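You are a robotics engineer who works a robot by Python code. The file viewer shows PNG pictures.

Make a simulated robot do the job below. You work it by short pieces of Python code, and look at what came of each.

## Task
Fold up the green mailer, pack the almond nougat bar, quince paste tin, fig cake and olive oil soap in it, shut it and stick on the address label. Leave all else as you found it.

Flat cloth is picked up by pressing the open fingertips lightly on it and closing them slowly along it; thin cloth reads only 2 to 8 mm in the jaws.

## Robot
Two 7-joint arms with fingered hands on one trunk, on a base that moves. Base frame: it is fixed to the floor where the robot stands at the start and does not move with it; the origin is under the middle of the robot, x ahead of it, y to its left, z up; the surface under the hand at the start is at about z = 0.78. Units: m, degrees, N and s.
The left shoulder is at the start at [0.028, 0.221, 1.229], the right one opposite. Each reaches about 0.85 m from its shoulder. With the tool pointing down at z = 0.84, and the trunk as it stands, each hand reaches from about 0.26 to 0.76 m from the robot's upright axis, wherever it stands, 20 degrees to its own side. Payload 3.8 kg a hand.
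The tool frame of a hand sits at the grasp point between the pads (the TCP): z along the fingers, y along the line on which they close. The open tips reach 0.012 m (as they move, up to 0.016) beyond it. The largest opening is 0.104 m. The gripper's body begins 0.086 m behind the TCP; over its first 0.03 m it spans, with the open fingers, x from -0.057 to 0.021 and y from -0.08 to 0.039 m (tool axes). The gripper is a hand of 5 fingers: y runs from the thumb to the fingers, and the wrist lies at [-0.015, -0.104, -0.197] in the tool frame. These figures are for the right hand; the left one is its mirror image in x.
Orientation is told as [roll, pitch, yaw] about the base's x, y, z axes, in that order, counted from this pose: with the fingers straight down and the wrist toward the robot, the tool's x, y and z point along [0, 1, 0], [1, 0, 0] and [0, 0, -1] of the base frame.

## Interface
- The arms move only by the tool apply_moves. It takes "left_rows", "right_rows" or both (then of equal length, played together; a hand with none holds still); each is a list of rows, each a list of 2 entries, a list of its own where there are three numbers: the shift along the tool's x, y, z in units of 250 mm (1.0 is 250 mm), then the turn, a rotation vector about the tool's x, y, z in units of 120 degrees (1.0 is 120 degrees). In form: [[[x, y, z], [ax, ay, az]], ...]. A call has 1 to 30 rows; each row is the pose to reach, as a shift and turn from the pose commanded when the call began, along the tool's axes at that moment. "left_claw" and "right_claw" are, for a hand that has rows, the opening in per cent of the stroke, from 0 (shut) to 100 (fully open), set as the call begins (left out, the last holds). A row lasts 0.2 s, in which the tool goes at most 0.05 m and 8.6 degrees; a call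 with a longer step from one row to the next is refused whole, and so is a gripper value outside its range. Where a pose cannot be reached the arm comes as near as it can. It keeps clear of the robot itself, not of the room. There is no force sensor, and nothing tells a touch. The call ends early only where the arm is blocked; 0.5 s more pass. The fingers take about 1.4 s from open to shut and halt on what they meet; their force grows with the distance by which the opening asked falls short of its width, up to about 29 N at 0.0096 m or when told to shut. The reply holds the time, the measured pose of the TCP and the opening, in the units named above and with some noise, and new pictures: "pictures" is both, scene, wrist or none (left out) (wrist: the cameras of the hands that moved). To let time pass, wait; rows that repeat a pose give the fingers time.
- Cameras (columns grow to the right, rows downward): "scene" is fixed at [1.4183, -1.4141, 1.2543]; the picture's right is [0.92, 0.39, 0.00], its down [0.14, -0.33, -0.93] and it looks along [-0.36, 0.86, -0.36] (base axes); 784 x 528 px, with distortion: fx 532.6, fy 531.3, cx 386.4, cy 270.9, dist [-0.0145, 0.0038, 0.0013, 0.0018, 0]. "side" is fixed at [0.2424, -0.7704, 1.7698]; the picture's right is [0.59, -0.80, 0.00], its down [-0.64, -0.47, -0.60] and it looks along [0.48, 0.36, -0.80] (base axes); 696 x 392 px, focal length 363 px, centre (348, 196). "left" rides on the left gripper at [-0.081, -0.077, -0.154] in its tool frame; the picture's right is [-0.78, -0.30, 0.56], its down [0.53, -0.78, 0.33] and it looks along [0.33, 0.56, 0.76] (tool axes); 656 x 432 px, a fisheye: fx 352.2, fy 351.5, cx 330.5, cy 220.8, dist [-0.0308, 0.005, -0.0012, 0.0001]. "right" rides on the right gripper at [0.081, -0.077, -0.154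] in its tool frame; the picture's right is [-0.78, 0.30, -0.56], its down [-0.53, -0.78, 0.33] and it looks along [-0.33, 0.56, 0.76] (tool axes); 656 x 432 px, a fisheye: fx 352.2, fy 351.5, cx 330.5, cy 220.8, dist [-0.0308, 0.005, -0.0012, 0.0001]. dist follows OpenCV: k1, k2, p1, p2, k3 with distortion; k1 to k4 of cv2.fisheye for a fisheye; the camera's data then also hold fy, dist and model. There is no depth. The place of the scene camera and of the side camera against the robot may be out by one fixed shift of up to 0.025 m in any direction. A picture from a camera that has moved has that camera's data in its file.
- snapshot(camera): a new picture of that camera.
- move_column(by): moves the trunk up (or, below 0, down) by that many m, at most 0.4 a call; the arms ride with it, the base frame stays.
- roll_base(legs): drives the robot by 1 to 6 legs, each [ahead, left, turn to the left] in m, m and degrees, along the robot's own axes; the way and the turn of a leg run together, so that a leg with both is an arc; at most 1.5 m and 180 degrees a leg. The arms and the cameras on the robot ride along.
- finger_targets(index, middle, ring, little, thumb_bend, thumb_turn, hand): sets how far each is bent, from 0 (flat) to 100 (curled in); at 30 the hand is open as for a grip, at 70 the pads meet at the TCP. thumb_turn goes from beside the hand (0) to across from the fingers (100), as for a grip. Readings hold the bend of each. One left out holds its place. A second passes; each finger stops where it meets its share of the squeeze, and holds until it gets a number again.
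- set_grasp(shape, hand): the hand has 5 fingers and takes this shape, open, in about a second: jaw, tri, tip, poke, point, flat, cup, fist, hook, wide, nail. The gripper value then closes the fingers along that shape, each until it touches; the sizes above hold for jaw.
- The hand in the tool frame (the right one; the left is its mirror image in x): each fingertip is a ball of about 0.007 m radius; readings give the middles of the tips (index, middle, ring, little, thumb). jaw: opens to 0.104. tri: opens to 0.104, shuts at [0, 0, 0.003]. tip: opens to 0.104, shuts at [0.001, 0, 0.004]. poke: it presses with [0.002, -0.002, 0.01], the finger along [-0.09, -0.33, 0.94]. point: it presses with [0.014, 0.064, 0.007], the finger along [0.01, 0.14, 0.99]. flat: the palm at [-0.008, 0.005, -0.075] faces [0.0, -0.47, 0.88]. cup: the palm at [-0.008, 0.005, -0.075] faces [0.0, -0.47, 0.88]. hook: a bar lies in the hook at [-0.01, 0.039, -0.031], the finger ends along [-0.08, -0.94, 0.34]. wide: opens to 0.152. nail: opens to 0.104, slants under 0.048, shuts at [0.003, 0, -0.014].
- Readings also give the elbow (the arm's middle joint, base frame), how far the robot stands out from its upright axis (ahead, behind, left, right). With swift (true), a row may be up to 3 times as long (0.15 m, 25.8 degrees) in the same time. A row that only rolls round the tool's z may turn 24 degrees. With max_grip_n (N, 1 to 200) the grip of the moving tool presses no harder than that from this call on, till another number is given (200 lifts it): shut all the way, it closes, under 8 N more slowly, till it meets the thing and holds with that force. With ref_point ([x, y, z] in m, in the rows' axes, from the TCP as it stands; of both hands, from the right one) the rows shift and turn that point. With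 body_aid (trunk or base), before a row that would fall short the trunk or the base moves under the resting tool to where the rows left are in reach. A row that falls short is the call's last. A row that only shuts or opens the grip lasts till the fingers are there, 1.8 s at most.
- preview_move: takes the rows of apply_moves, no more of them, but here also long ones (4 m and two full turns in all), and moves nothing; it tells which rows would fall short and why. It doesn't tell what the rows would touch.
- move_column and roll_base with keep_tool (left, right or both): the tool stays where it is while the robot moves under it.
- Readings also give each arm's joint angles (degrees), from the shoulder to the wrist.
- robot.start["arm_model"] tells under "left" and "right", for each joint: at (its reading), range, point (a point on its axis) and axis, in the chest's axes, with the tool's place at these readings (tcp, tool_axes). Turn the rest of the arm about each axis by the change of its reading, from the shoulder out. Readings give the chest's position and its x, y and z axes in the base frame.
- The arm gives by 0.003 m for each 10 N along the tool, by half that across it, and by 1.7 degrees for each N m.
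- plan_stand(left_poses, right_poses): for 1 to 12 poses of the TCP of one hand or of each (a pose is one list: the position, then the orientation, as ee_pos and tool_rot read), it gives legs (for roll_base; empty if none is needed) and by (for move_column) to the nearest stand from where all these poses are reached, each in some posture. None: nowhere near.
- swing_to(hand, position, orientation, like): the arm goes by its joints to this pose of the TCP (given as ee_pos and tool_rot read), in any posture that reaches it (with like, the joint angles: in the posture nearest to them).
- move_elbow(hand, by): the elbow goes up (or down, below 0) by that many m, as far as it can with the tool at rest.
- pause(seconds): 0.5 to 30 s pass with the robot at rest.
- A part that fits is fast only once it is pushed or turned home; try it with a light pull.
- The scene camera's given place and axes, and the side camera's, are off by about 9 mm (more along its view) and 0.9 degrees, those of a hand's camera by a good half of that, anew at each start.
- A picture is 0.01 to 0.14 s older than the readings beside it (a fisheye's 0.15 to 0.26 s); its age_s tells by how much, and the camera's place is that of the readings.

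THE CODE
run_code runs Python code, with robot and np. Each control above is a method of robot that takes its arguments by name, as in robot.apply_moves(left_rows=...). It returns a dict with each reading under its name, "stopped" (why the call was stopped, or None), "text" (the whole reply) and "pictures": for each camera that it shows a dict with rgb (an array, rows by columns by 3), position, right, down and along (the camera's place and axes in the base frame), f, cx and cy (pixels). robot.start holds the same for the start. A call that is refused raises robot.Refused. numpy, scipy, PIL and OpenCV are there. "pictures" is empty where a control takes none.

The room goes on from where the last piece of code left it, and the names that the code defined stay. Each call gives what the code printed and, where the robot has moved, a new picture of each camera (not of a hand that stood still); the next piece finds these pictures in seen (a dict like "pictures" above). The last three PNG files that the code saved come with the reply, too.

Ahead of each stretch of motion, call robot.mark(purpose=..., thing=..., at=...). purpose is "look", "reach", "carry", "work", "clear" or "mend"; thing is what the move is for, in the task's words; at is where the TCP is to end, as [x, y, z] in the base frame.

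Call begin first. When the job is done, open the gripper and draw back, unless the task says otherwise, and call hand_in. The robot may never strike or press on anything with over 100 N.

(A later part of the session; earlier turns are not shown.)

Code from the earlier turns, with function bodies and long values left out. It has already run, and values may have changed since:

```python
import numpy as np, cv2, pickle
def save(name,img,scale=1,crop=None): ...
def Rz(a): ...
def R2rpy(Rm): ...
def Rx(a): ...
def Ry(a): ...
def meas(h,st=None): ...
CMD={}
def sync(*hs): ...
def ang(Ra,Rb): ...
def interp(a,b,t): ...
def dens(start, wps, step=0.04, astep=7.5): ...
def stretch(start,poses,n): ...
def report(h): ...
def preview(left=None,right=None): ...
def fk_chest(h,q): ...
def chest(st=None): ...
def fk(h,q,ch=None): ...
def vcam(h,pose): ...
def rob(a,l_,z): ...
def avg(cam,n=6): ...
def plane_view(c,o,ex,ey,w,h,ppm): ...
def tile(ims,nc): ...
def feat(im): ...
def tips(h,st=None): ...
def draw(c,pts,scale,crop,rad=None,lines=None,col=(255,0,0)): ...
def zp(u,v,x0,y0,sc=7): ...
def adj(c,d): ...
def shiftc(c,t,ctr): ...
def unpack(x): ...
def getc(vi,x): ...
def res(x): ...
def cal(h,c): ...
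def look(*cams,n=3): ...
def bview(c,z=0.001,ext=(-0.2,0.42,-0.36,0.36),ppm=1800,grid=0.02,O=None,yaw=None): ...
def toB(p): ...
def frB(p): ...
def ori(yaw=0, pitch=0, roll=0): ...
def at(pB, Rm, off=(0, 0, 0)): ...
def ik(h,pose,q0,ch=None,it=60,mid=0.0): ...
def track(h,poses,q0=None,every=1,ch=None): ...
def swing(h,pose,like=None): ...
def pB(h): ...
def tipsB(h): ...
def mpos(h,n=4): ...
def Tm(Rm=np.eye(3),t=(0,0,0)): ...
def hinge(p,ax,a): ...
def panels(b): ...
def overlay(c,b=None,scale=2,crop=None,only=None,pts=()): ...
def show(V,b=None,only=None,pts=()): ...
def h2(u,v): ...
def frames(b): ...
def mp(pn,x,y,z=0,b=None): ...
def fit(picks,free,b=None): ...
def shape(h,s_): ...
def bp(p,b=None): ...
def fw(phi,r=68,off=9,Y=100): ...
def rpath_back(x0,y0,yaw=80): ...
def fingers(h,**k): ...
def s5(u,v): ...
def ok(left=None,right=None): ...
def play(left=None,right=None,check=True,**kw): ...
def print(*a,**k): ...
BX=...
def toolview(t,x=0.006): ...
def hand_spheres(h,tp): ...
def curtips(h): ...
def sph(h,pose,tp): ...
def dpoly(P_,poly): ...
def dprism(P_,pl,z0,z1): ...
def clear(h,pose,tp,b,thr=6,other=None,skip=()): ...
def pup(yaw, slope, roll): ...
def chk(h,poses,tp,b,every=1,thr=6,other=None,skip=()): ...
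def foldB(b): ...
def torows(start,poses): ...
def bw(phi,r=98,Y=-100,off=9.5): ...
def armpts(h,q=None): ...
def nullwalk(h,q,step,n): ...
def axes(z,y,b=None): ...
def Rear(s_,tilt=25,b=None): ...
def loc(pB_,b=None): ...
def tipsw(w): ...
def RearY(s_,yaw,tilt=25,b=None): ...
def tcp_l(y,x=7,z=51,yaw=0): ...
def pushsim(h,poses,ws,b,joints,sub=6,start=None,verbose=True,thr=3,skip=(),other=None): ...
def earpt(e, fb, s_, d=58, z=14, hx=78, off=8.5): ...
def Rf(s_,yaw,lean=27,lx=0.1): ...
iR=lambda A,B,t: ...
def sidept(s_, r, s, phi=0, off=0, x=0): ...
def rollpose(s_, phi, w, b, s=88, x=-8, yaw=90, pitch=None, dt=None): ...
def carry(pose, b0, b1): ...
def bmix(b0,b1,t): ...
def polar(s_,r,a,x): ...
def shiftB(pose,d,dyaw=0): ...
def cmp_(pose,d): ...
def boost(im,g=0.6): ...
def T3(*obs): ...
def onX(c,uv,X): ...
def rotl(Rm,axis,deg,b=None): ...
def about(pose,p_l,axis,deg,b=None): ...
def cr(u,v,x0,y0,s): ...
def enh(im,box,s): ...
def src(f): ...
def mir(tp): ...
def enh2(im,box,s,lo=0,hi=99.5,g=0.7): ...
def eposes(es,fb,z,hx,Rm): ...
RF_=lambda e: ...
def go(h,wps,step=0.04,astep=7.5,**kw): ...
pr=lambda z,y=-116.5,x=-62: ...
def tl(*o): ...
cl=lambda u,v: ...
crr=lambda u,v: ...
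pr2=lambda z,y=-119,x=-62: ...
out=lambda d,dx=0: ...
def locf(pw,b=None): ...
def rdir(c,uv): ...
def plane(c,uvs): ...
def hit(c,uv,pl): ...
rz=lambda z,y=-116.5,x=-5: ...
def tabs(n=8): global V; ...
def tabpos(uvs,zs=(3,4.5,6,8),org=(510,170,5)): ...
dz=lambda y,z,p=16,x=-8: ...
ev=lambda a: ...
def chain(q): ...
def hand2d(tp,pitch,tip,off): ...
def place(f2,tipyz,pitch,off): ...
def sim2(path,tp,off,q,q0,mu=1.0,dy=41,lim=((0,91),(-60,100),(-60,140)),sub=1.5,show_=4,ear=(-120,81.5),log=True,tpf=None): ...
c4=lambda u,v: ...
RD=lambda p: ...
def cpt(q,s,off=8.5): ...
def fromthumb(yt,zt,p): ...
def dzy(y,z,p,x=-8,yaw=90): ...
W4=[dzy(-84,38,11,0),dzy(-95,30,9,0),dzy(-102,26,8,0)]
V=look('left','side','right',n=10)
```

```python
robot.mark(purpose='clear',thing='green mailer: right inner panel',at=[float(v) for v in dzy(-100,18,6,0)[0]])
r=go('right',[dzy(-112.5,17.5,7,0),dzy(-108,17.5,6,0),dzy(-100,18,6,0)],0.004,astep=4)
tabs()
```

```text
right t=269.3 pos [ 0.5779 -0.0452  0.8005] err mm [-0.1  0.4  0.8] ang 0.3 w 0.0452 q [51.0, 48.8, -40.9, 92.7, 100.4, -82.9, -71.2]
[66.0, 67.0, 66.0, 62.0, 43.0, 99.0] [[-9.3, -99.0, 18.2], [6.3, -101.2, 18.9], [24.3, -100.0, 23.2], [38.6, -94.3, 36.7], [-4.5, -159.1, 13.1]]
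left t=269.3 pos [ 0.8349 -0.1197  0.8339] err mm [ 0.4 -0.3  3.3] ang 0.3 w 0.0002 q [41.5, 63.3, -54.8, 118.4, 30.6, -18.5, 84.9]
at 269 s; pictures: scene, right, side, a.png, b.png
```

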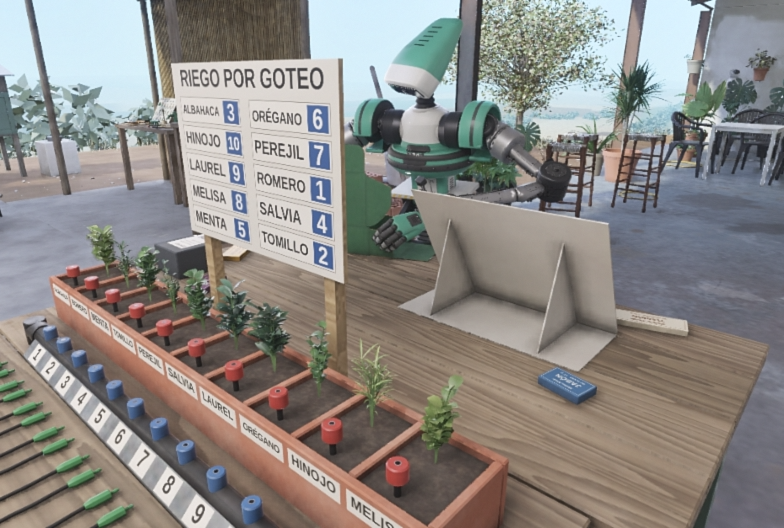

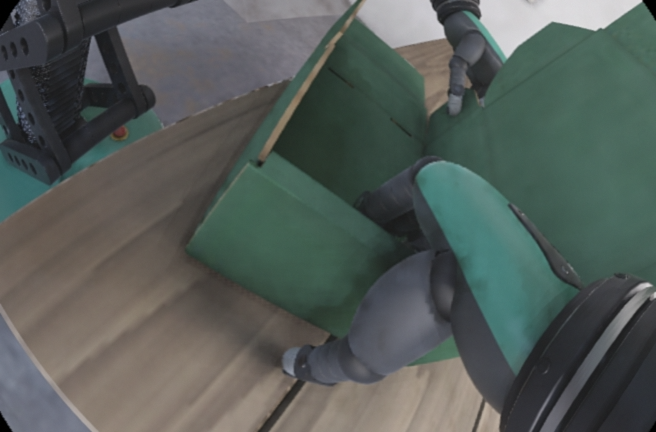

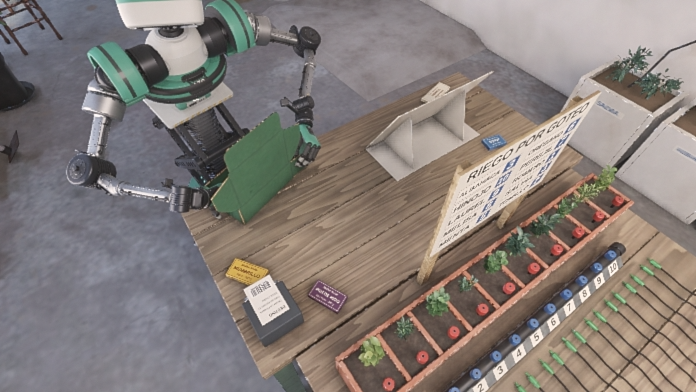

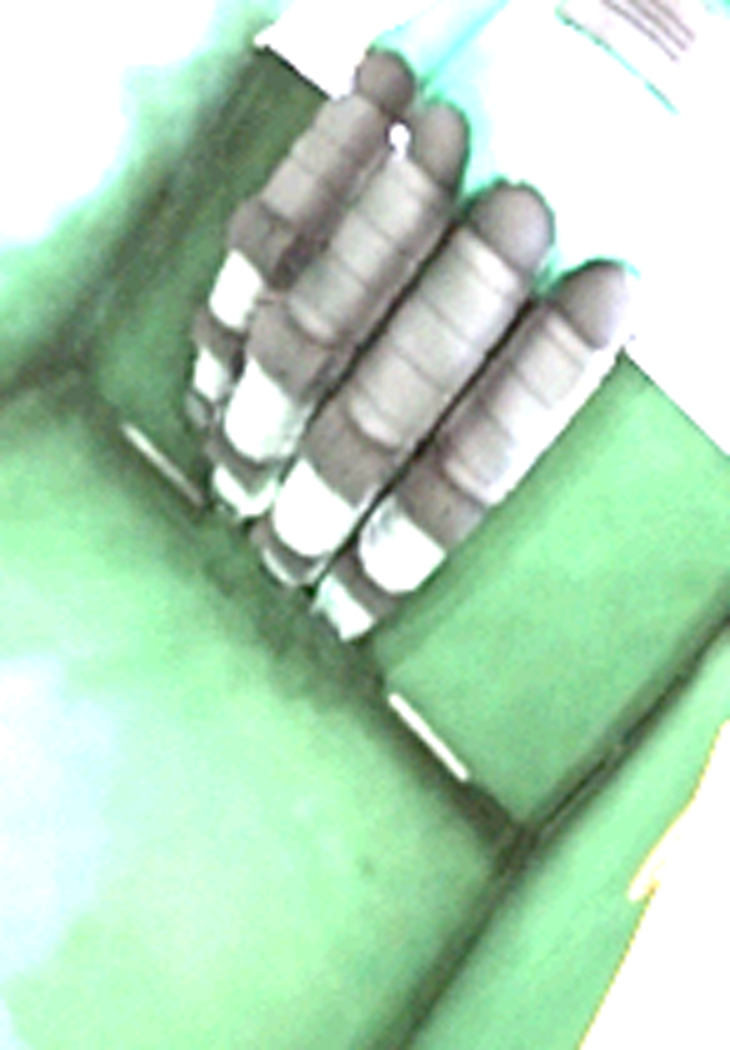

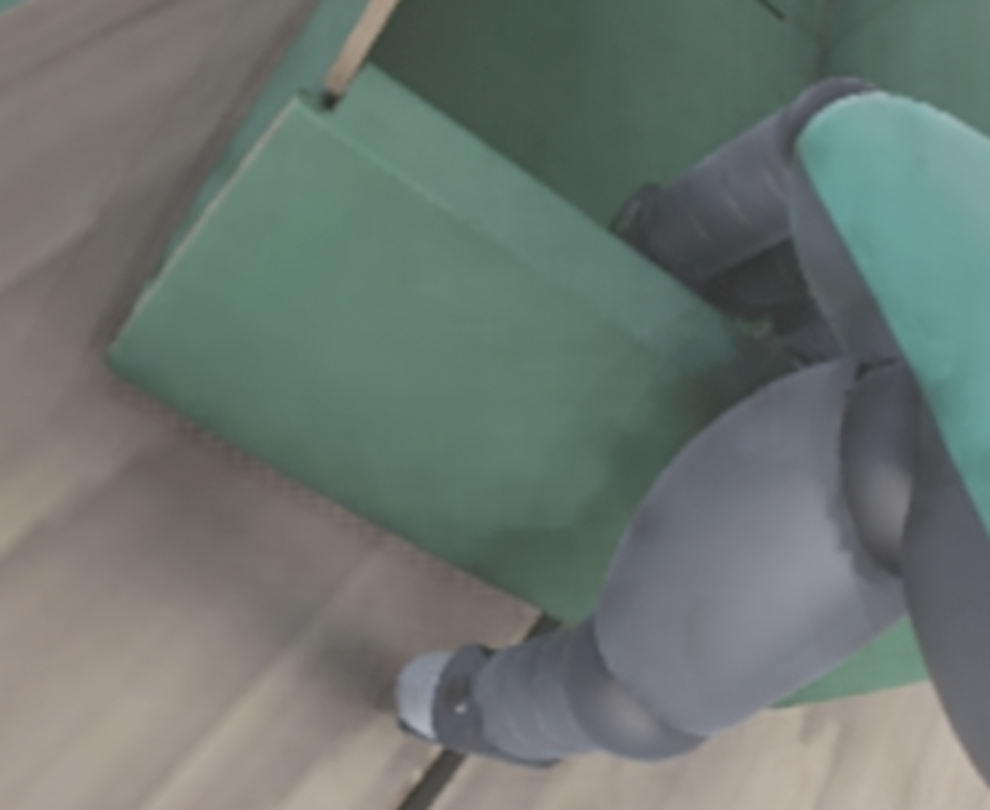

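```python
V=look('left','right','side',n=12)
R_=V['right']; L_=V['left']
print(np.round(locf(R_['position']),1), np.round(locf(L_['position']),1))
save('a.png',enh2(R_['rgb'],(215,130,335,230),10,lo=1,hi=99.5,g=1.0))
save('b.png',enh2(L_['rgb'],(535,155,656,285),9,hi=75))
save('c.png',enh2(R_['rgb'],(170,0,470,280),4,lo=1,hi=90,g=0.8))
```

```text
[ -86.  -207.5  167.5] [-27.  224.2 195.4]
at 269 s; pictures: a.png, b.png, c.png
```

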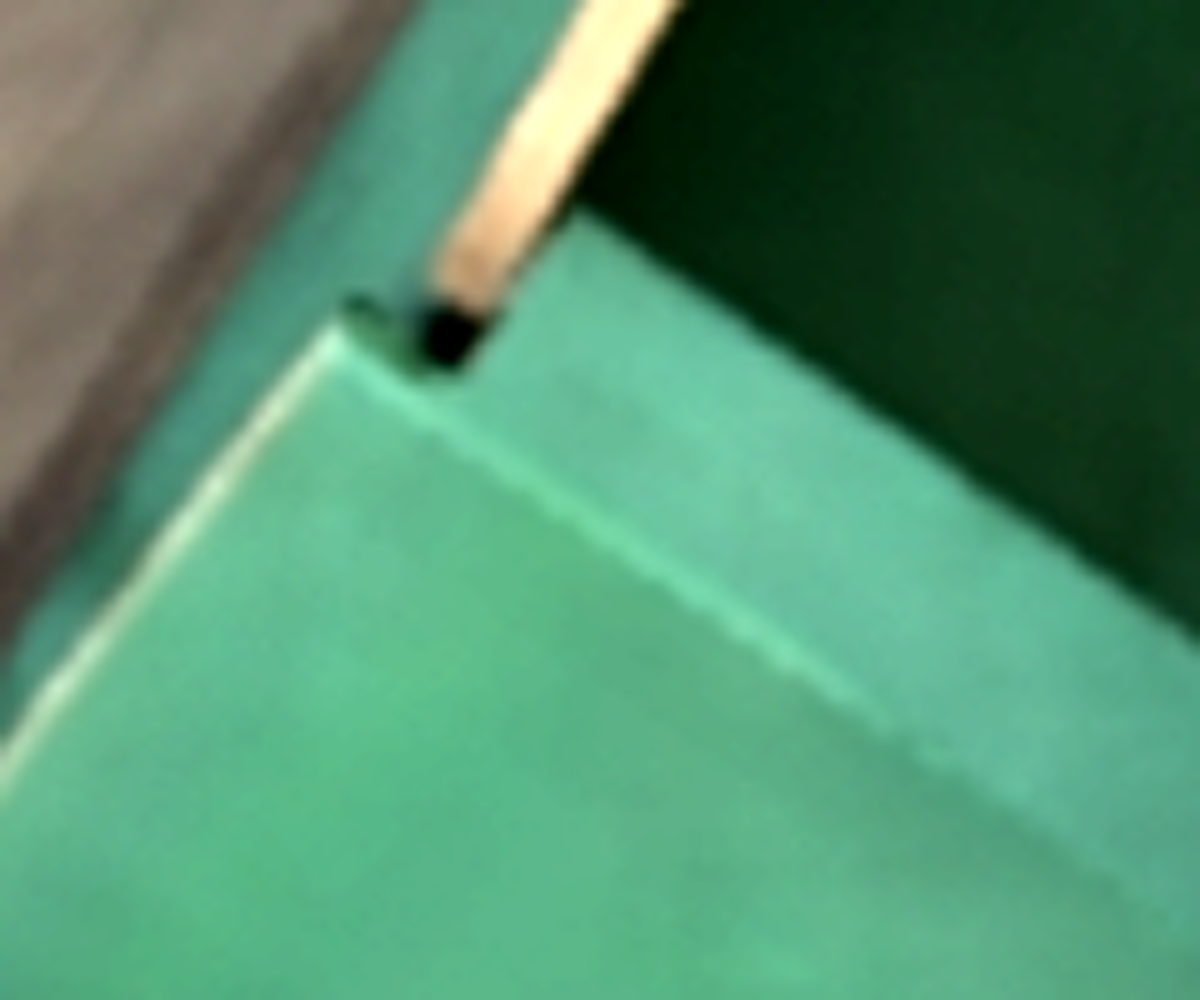

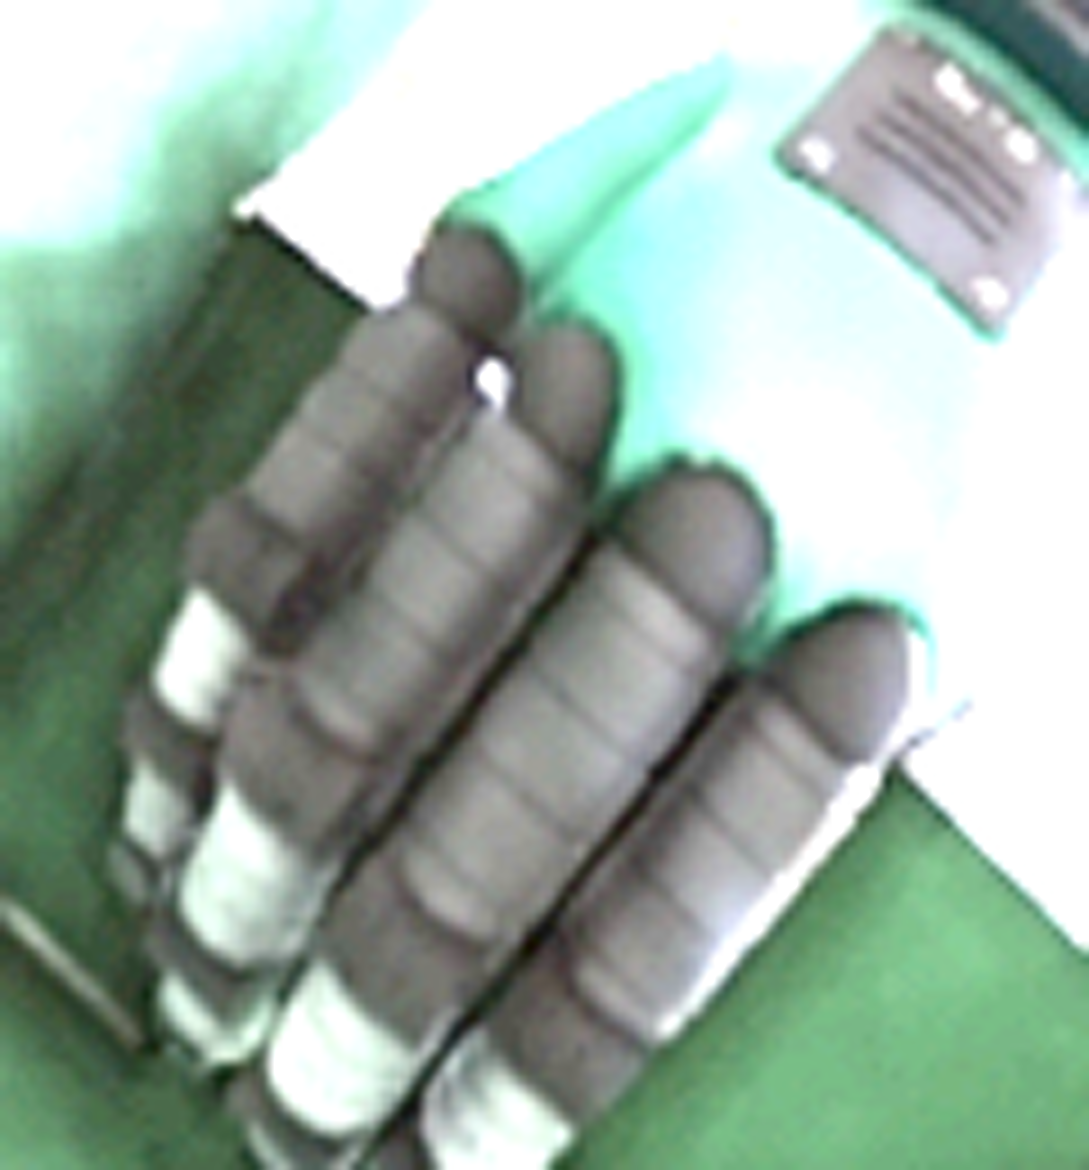

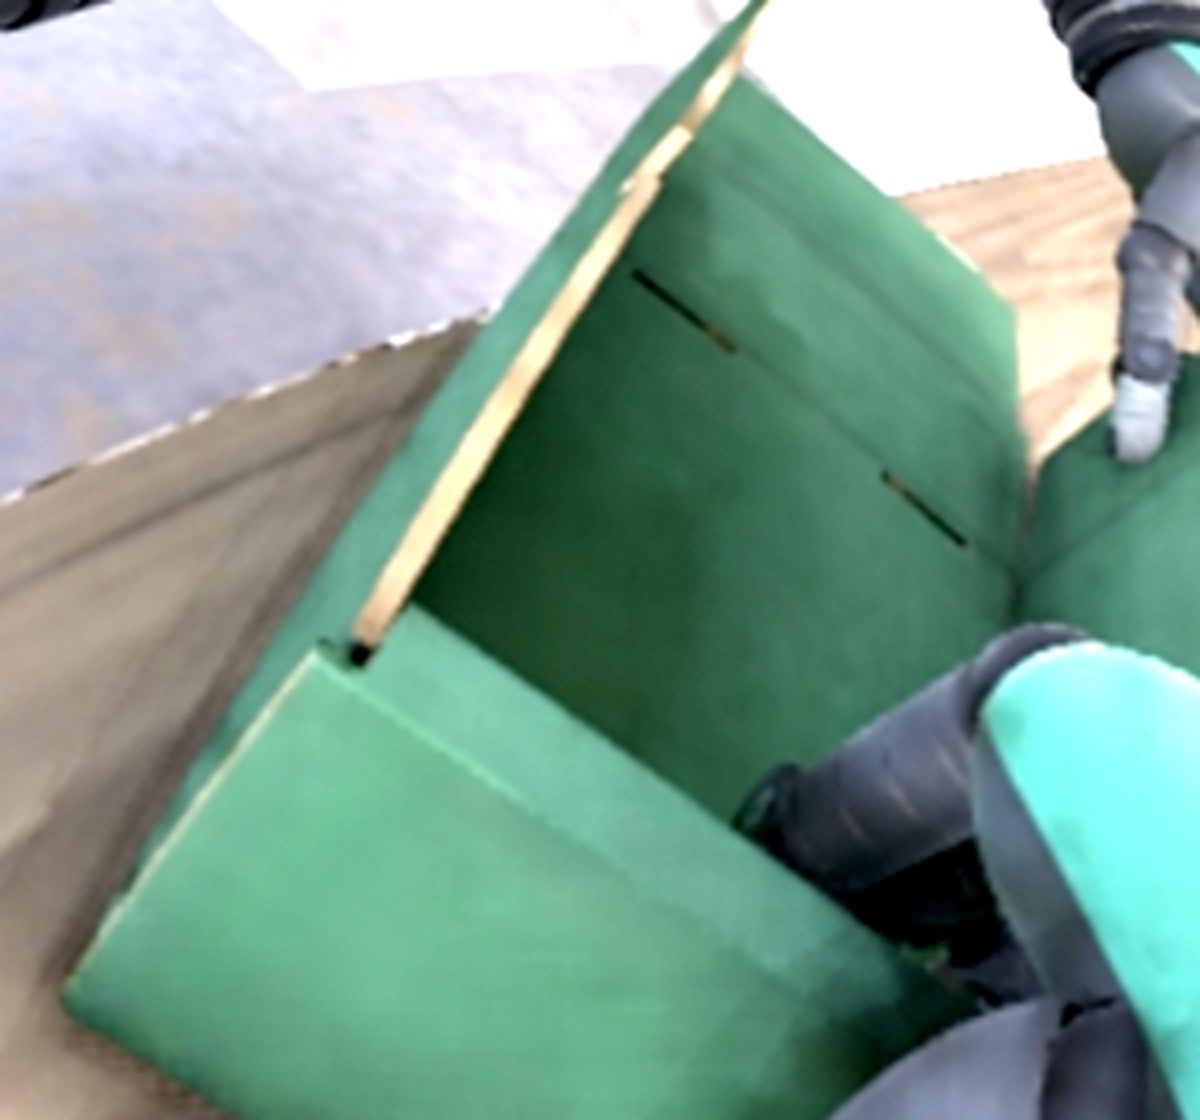

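```python
robot.mark(purpose='work',thing='green mailer: press the right inner panel home',at=[float(v) for v in dzy(-112,12,10,0)[0]])
r=fingers('right',thumb_bend=0)
r=go('right',[dzy(-108,19,9,0),dzy(-112,17.5,10,0),dzy(-112,12,10,0)],0.005,astep=4)
tabs()
```

```text
[66.0, 66.0, 67.0, 62.0, 0.0, 100.0] [[0.005, 0.0108, 0.0044], [-0.0113, 0.0136, 0.0033], [-0.0266, 0.0126, -0.0005], [-0.042, 0.0198, -0.013], [0.003, -0.0781, -0.0076]]
right t=272.2 pos [ 0.5659 -0.0455  0.7934] err mm [0.  0.5 0.5] ang 0.3 w 0.0763 q [49.4, 48.9, -39.1, 88.8, 103.9, -83.7, -76.1]
[66.0, 65.0, 65.0, 61.0, 0.0, 100.0] [[-9.4, -112.0, 12.2], [6.8, -110.2, 13.8], [24.7, -111.6, 15.4], [39.7, -106.9, 29.3], [-6.5, -202.7, 8.7]]
left t=272.2 pos [ 0.8348 -0.12    0.8332] err mm [ 0.3 -0.6  2.6] ang 0.3 w 0.0002 q [41.4, 63.2, -54.7, 118.4, 30.5, -18.5, 85.0]
at 272 s; pictures: scene, right, side, a.png, b.png
```

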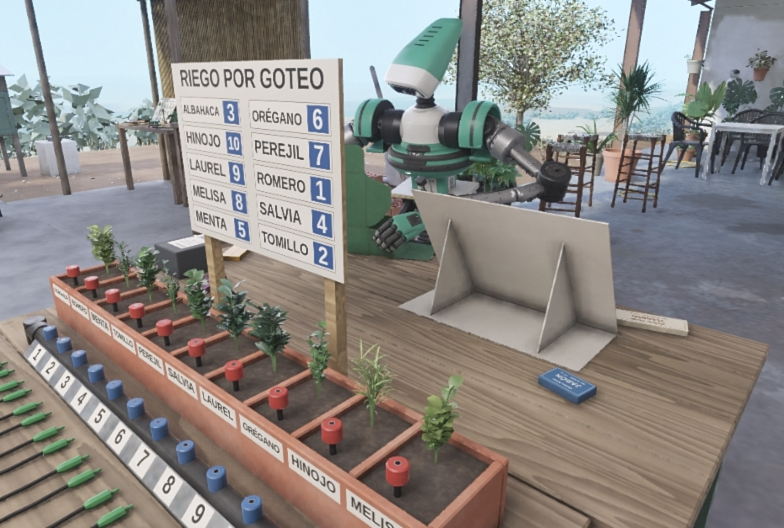

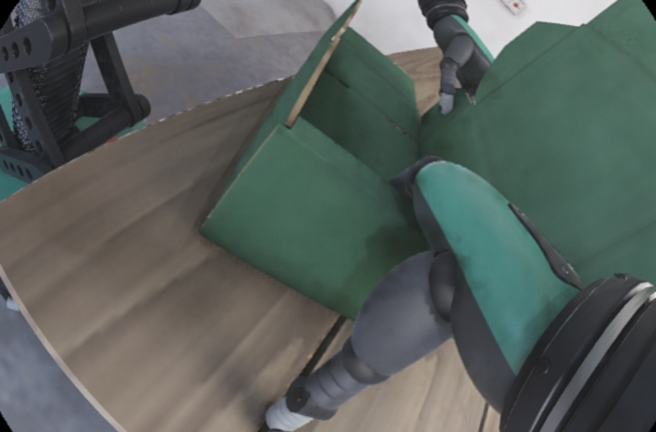

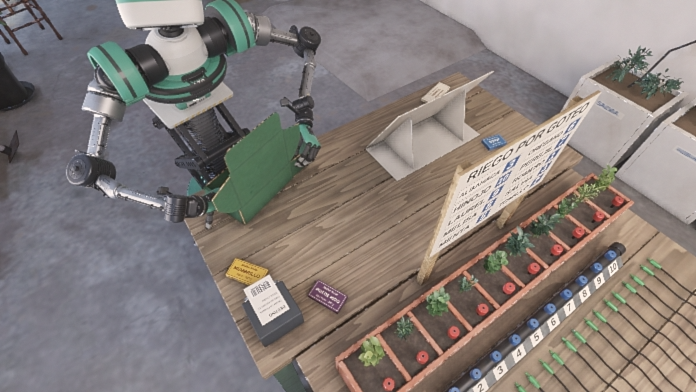

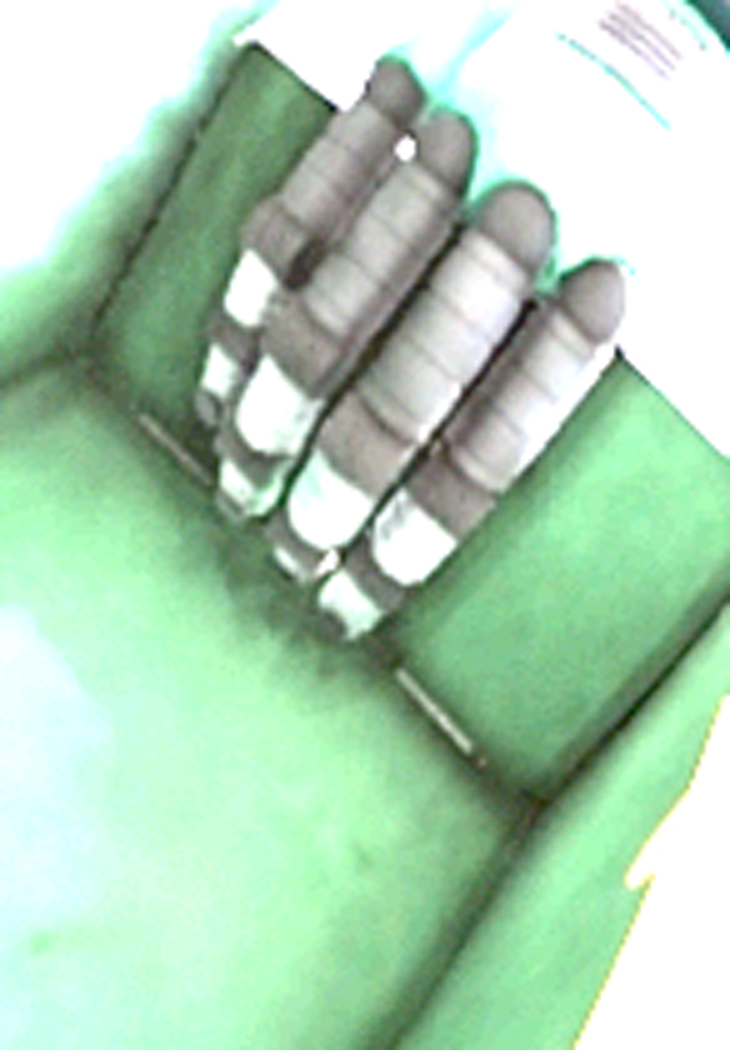

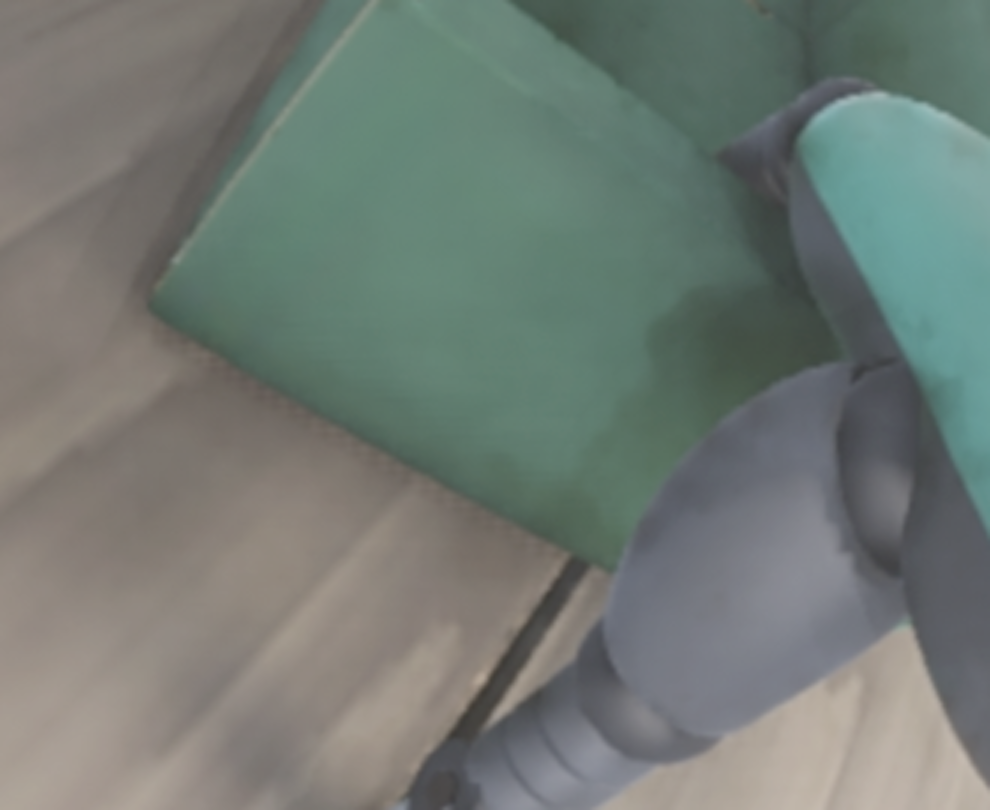

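```python
V=look('left','right',n=12)
R_=V['right']; L_=V['left']
print(np.round(locf(R_['position']),1), np.round(locf(L_['position']),1))
A=enh2(L_['rgb'],(548,165,588,205),14,hi=99.9,g=0.6); B_=enh2(L_['rgb'],(616,225,656,265),14,hi=99.9,g=0.6)
save('a.png',np.hstack([np.array(A),np.array(B_)]))
save('b.png',enh2(R_['rgb'],(255,85,375,185),10,lo=1,hi=99.5,g=1.0))
save('c.png',enh2(L_['rgb'],(575,290,635,345),18,hi=60))
```

```text
[ -84.6 -229.5  155.1] [-27.2 224.1 195.4]
at 272 s; pictures: a.png, b.png, c.png
```

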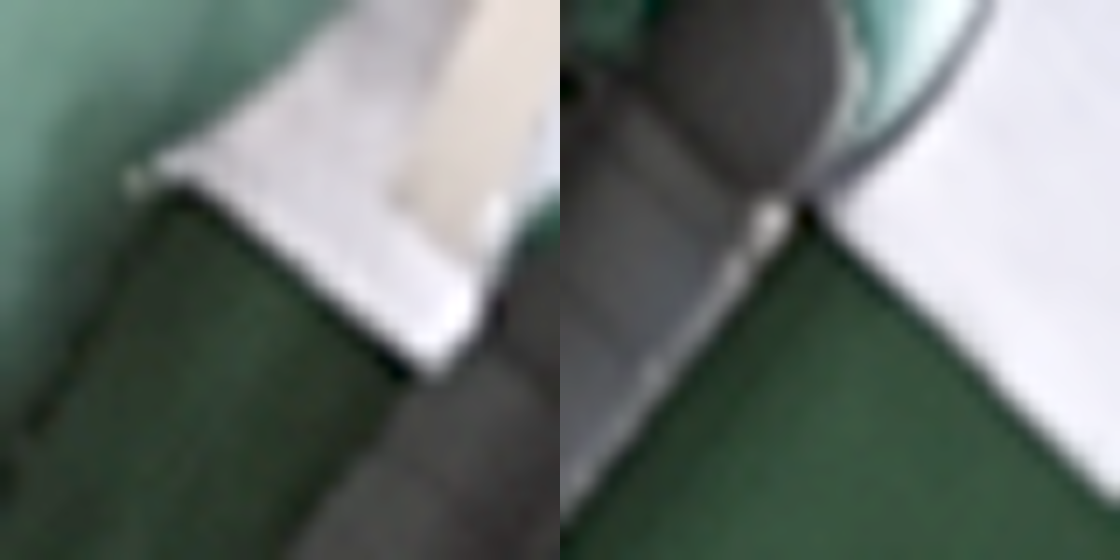

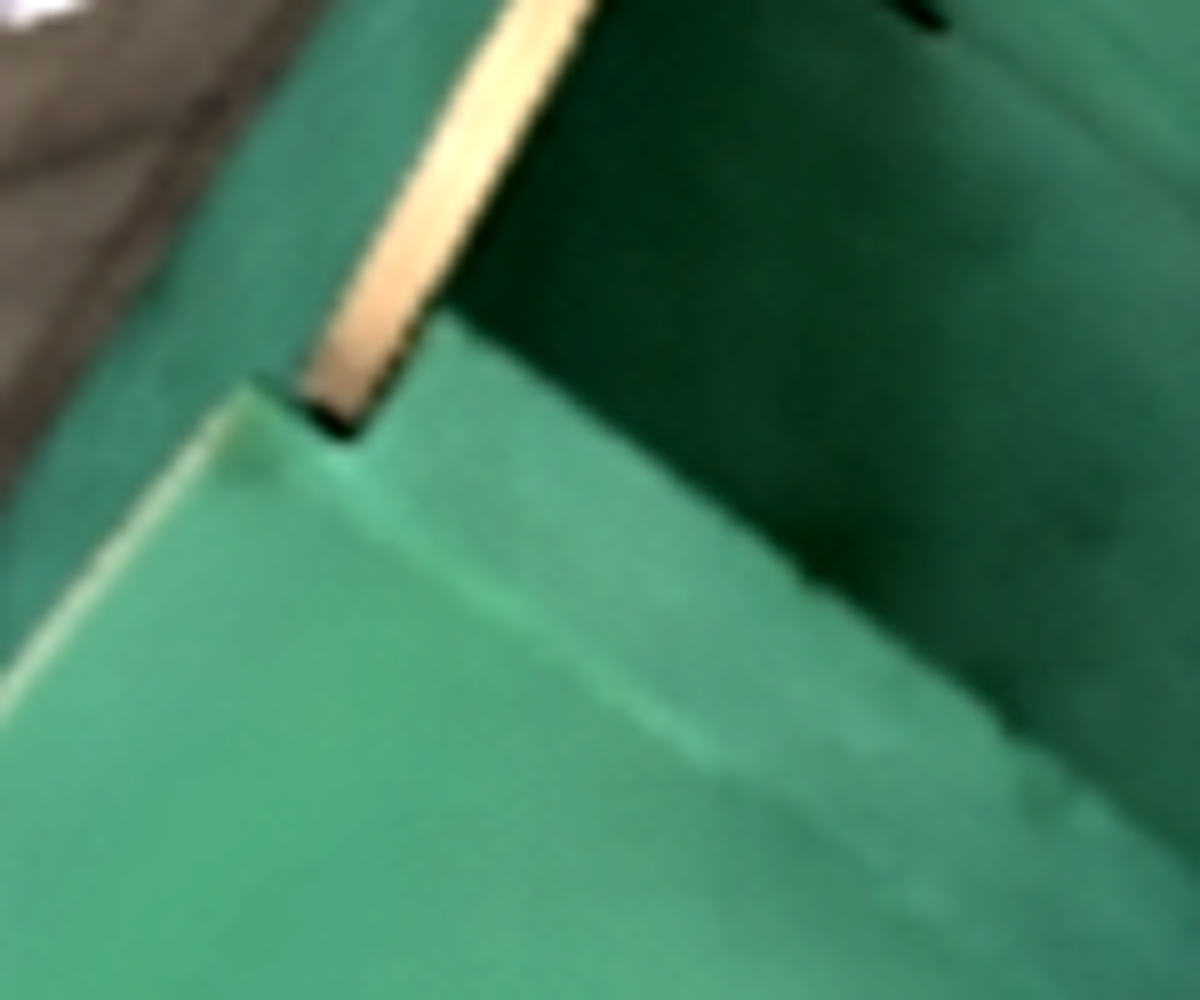

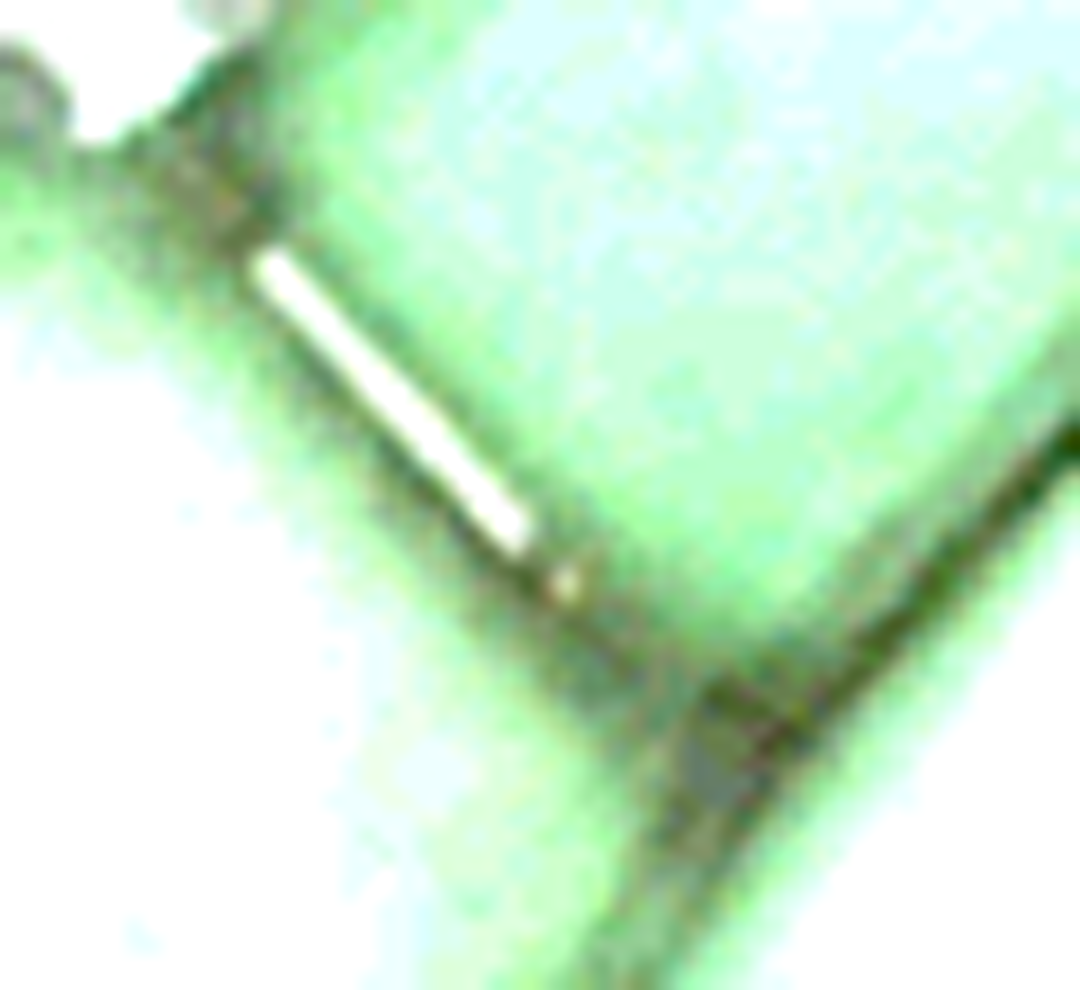

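```python
IX66=np.array([0.006,0.0115,0.004])
def dzr(y,z,p=10,x=-8,ro=-25):
    b_=at(bp([x,y,z]),ori(BX['yaw']+90,p),IX66)
    return about(b_,[x,y,z],[0,1,0],ro)
W=[dzr(-111.5,18,10,-8,-10),dzr(-111.5,24,10,-6,-25),dzr(-112.5,18,10,-6,-25)]
Ps=dens(CMD['right'],W,0.005,4)
preview(right=Ps); track('right',Ps,every=4)
robot.mark(purpose='work',thing='green mailer: press the right ridge down',at=[float(v) for v in W[-1][0]])
r=play(right=Ps)
tabs()
```

```text
0 [ 47  50 -38  92 104 -81 -78] err 0.0000 elbow [-327. -435.  175.] wrist [ -18. -322.  193.]
4 [ 39  57 -32 102 104 -69 -86] err 0.0000 elbow [-362. -457.  180.] wrist [ -60. -329.  197.]
8 [ 32  60 -29 106 105 -62 -92] err 0.0000 elbow [-382. -466.  183.] wrist [ -81. -333.  188.]
right t=274.5 pos [ 0.566  -0.046   0.8027] err mm [0.1 1.6 1.4] ang 0.5 w 0.0763 q [32.0, 59.6, -28.5, 106.5, 103.6, -62.1, -91.4]
[66.0, 65.0, 66.0, 62.0, 0.0, 100.0] [[-8.9, -111.3, 19.1], [5.7, -112.0, 25.3], [21.3, -111.3, 37.0], [29.8, -106.8, 55.4], [-3.4, -202.6, 17.5]]
left t=274.5 pos [ 0.8345 -0.1201  0.8332] err mm [ 0.  -0.7  2.6] ang 0.3 w 0.0002 q [41.4, 63.2, -54.7, 118.4, 30.5, -18.5, 85.0]
at 275 s; pictures: scene, right, side, a.png, b.png
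```

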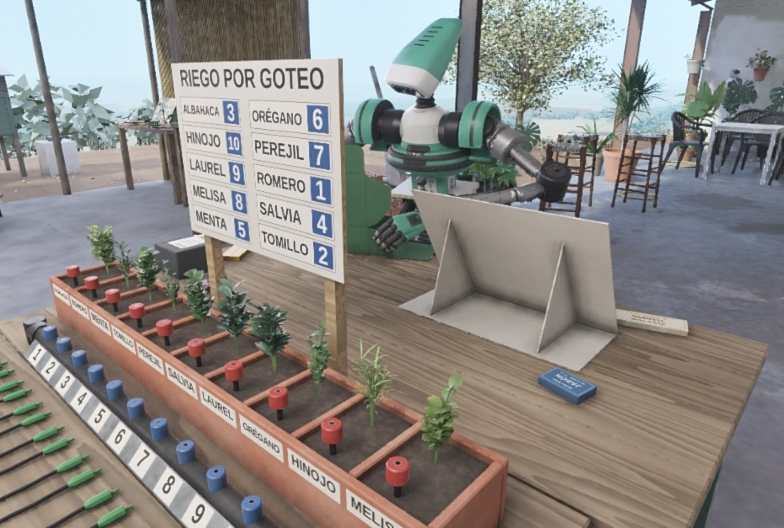

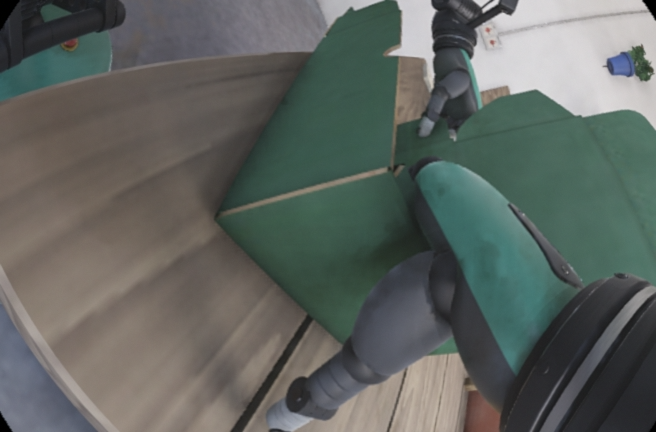

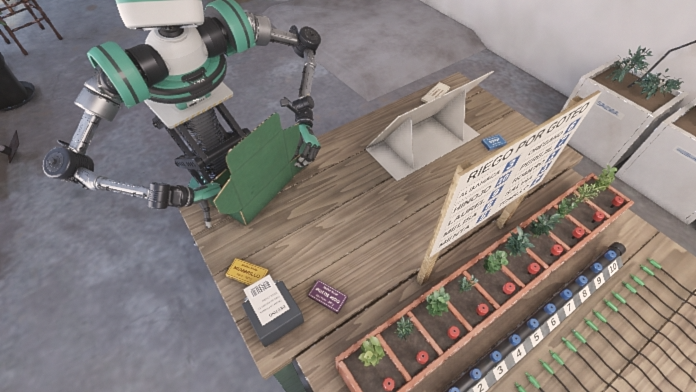

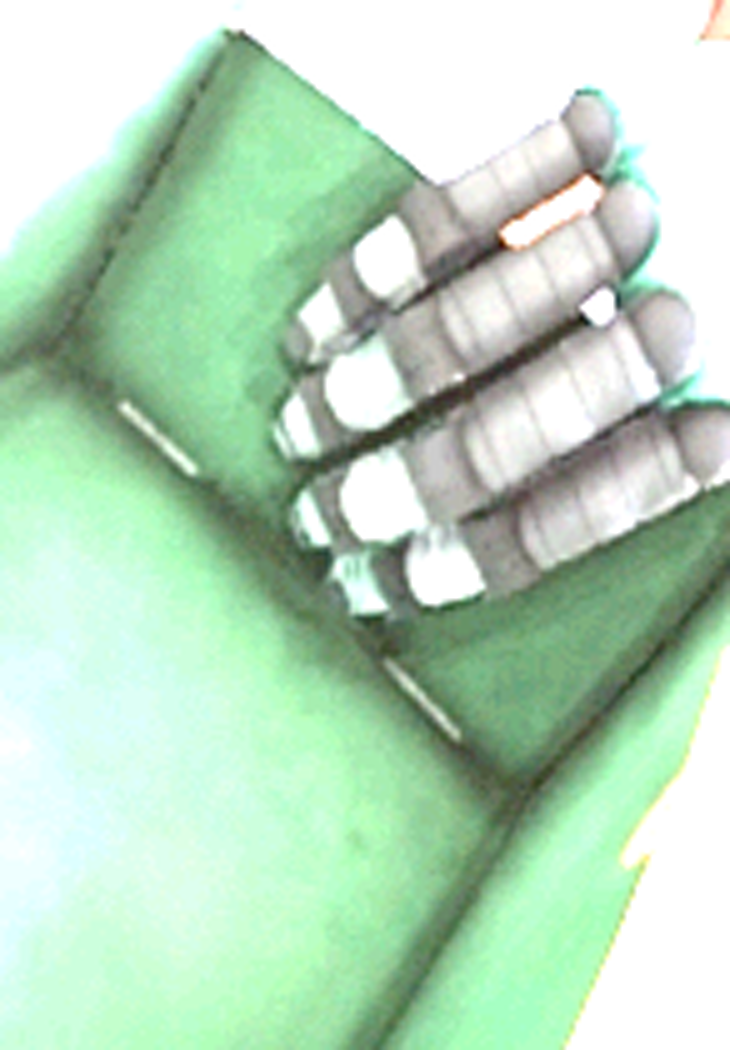

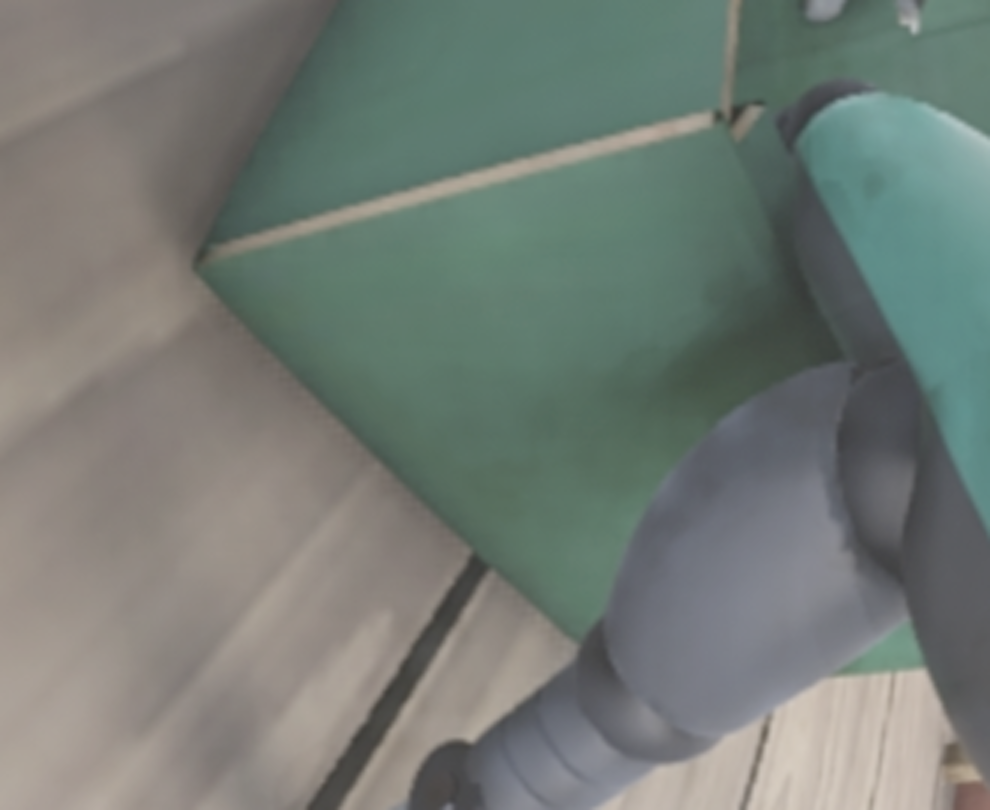

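```python
V=look('right','side',n=12)
R_=V['right']
print(np.round(locf(R_['position']),1))
save('a.png',enh2(R_['rgb'],(370,145,420,195),22,lo=1,hi=99.5,g=0.8))
save('b.png',overlay(V['side'],BX,5,(130,90,370,300)))
save('c.png',overlay(R_,dict(BX,iR=180),2))
```

```text
[-135.9 -228.5  116.2]
at 275 s; pictures: a.png, b.png, c.png
```

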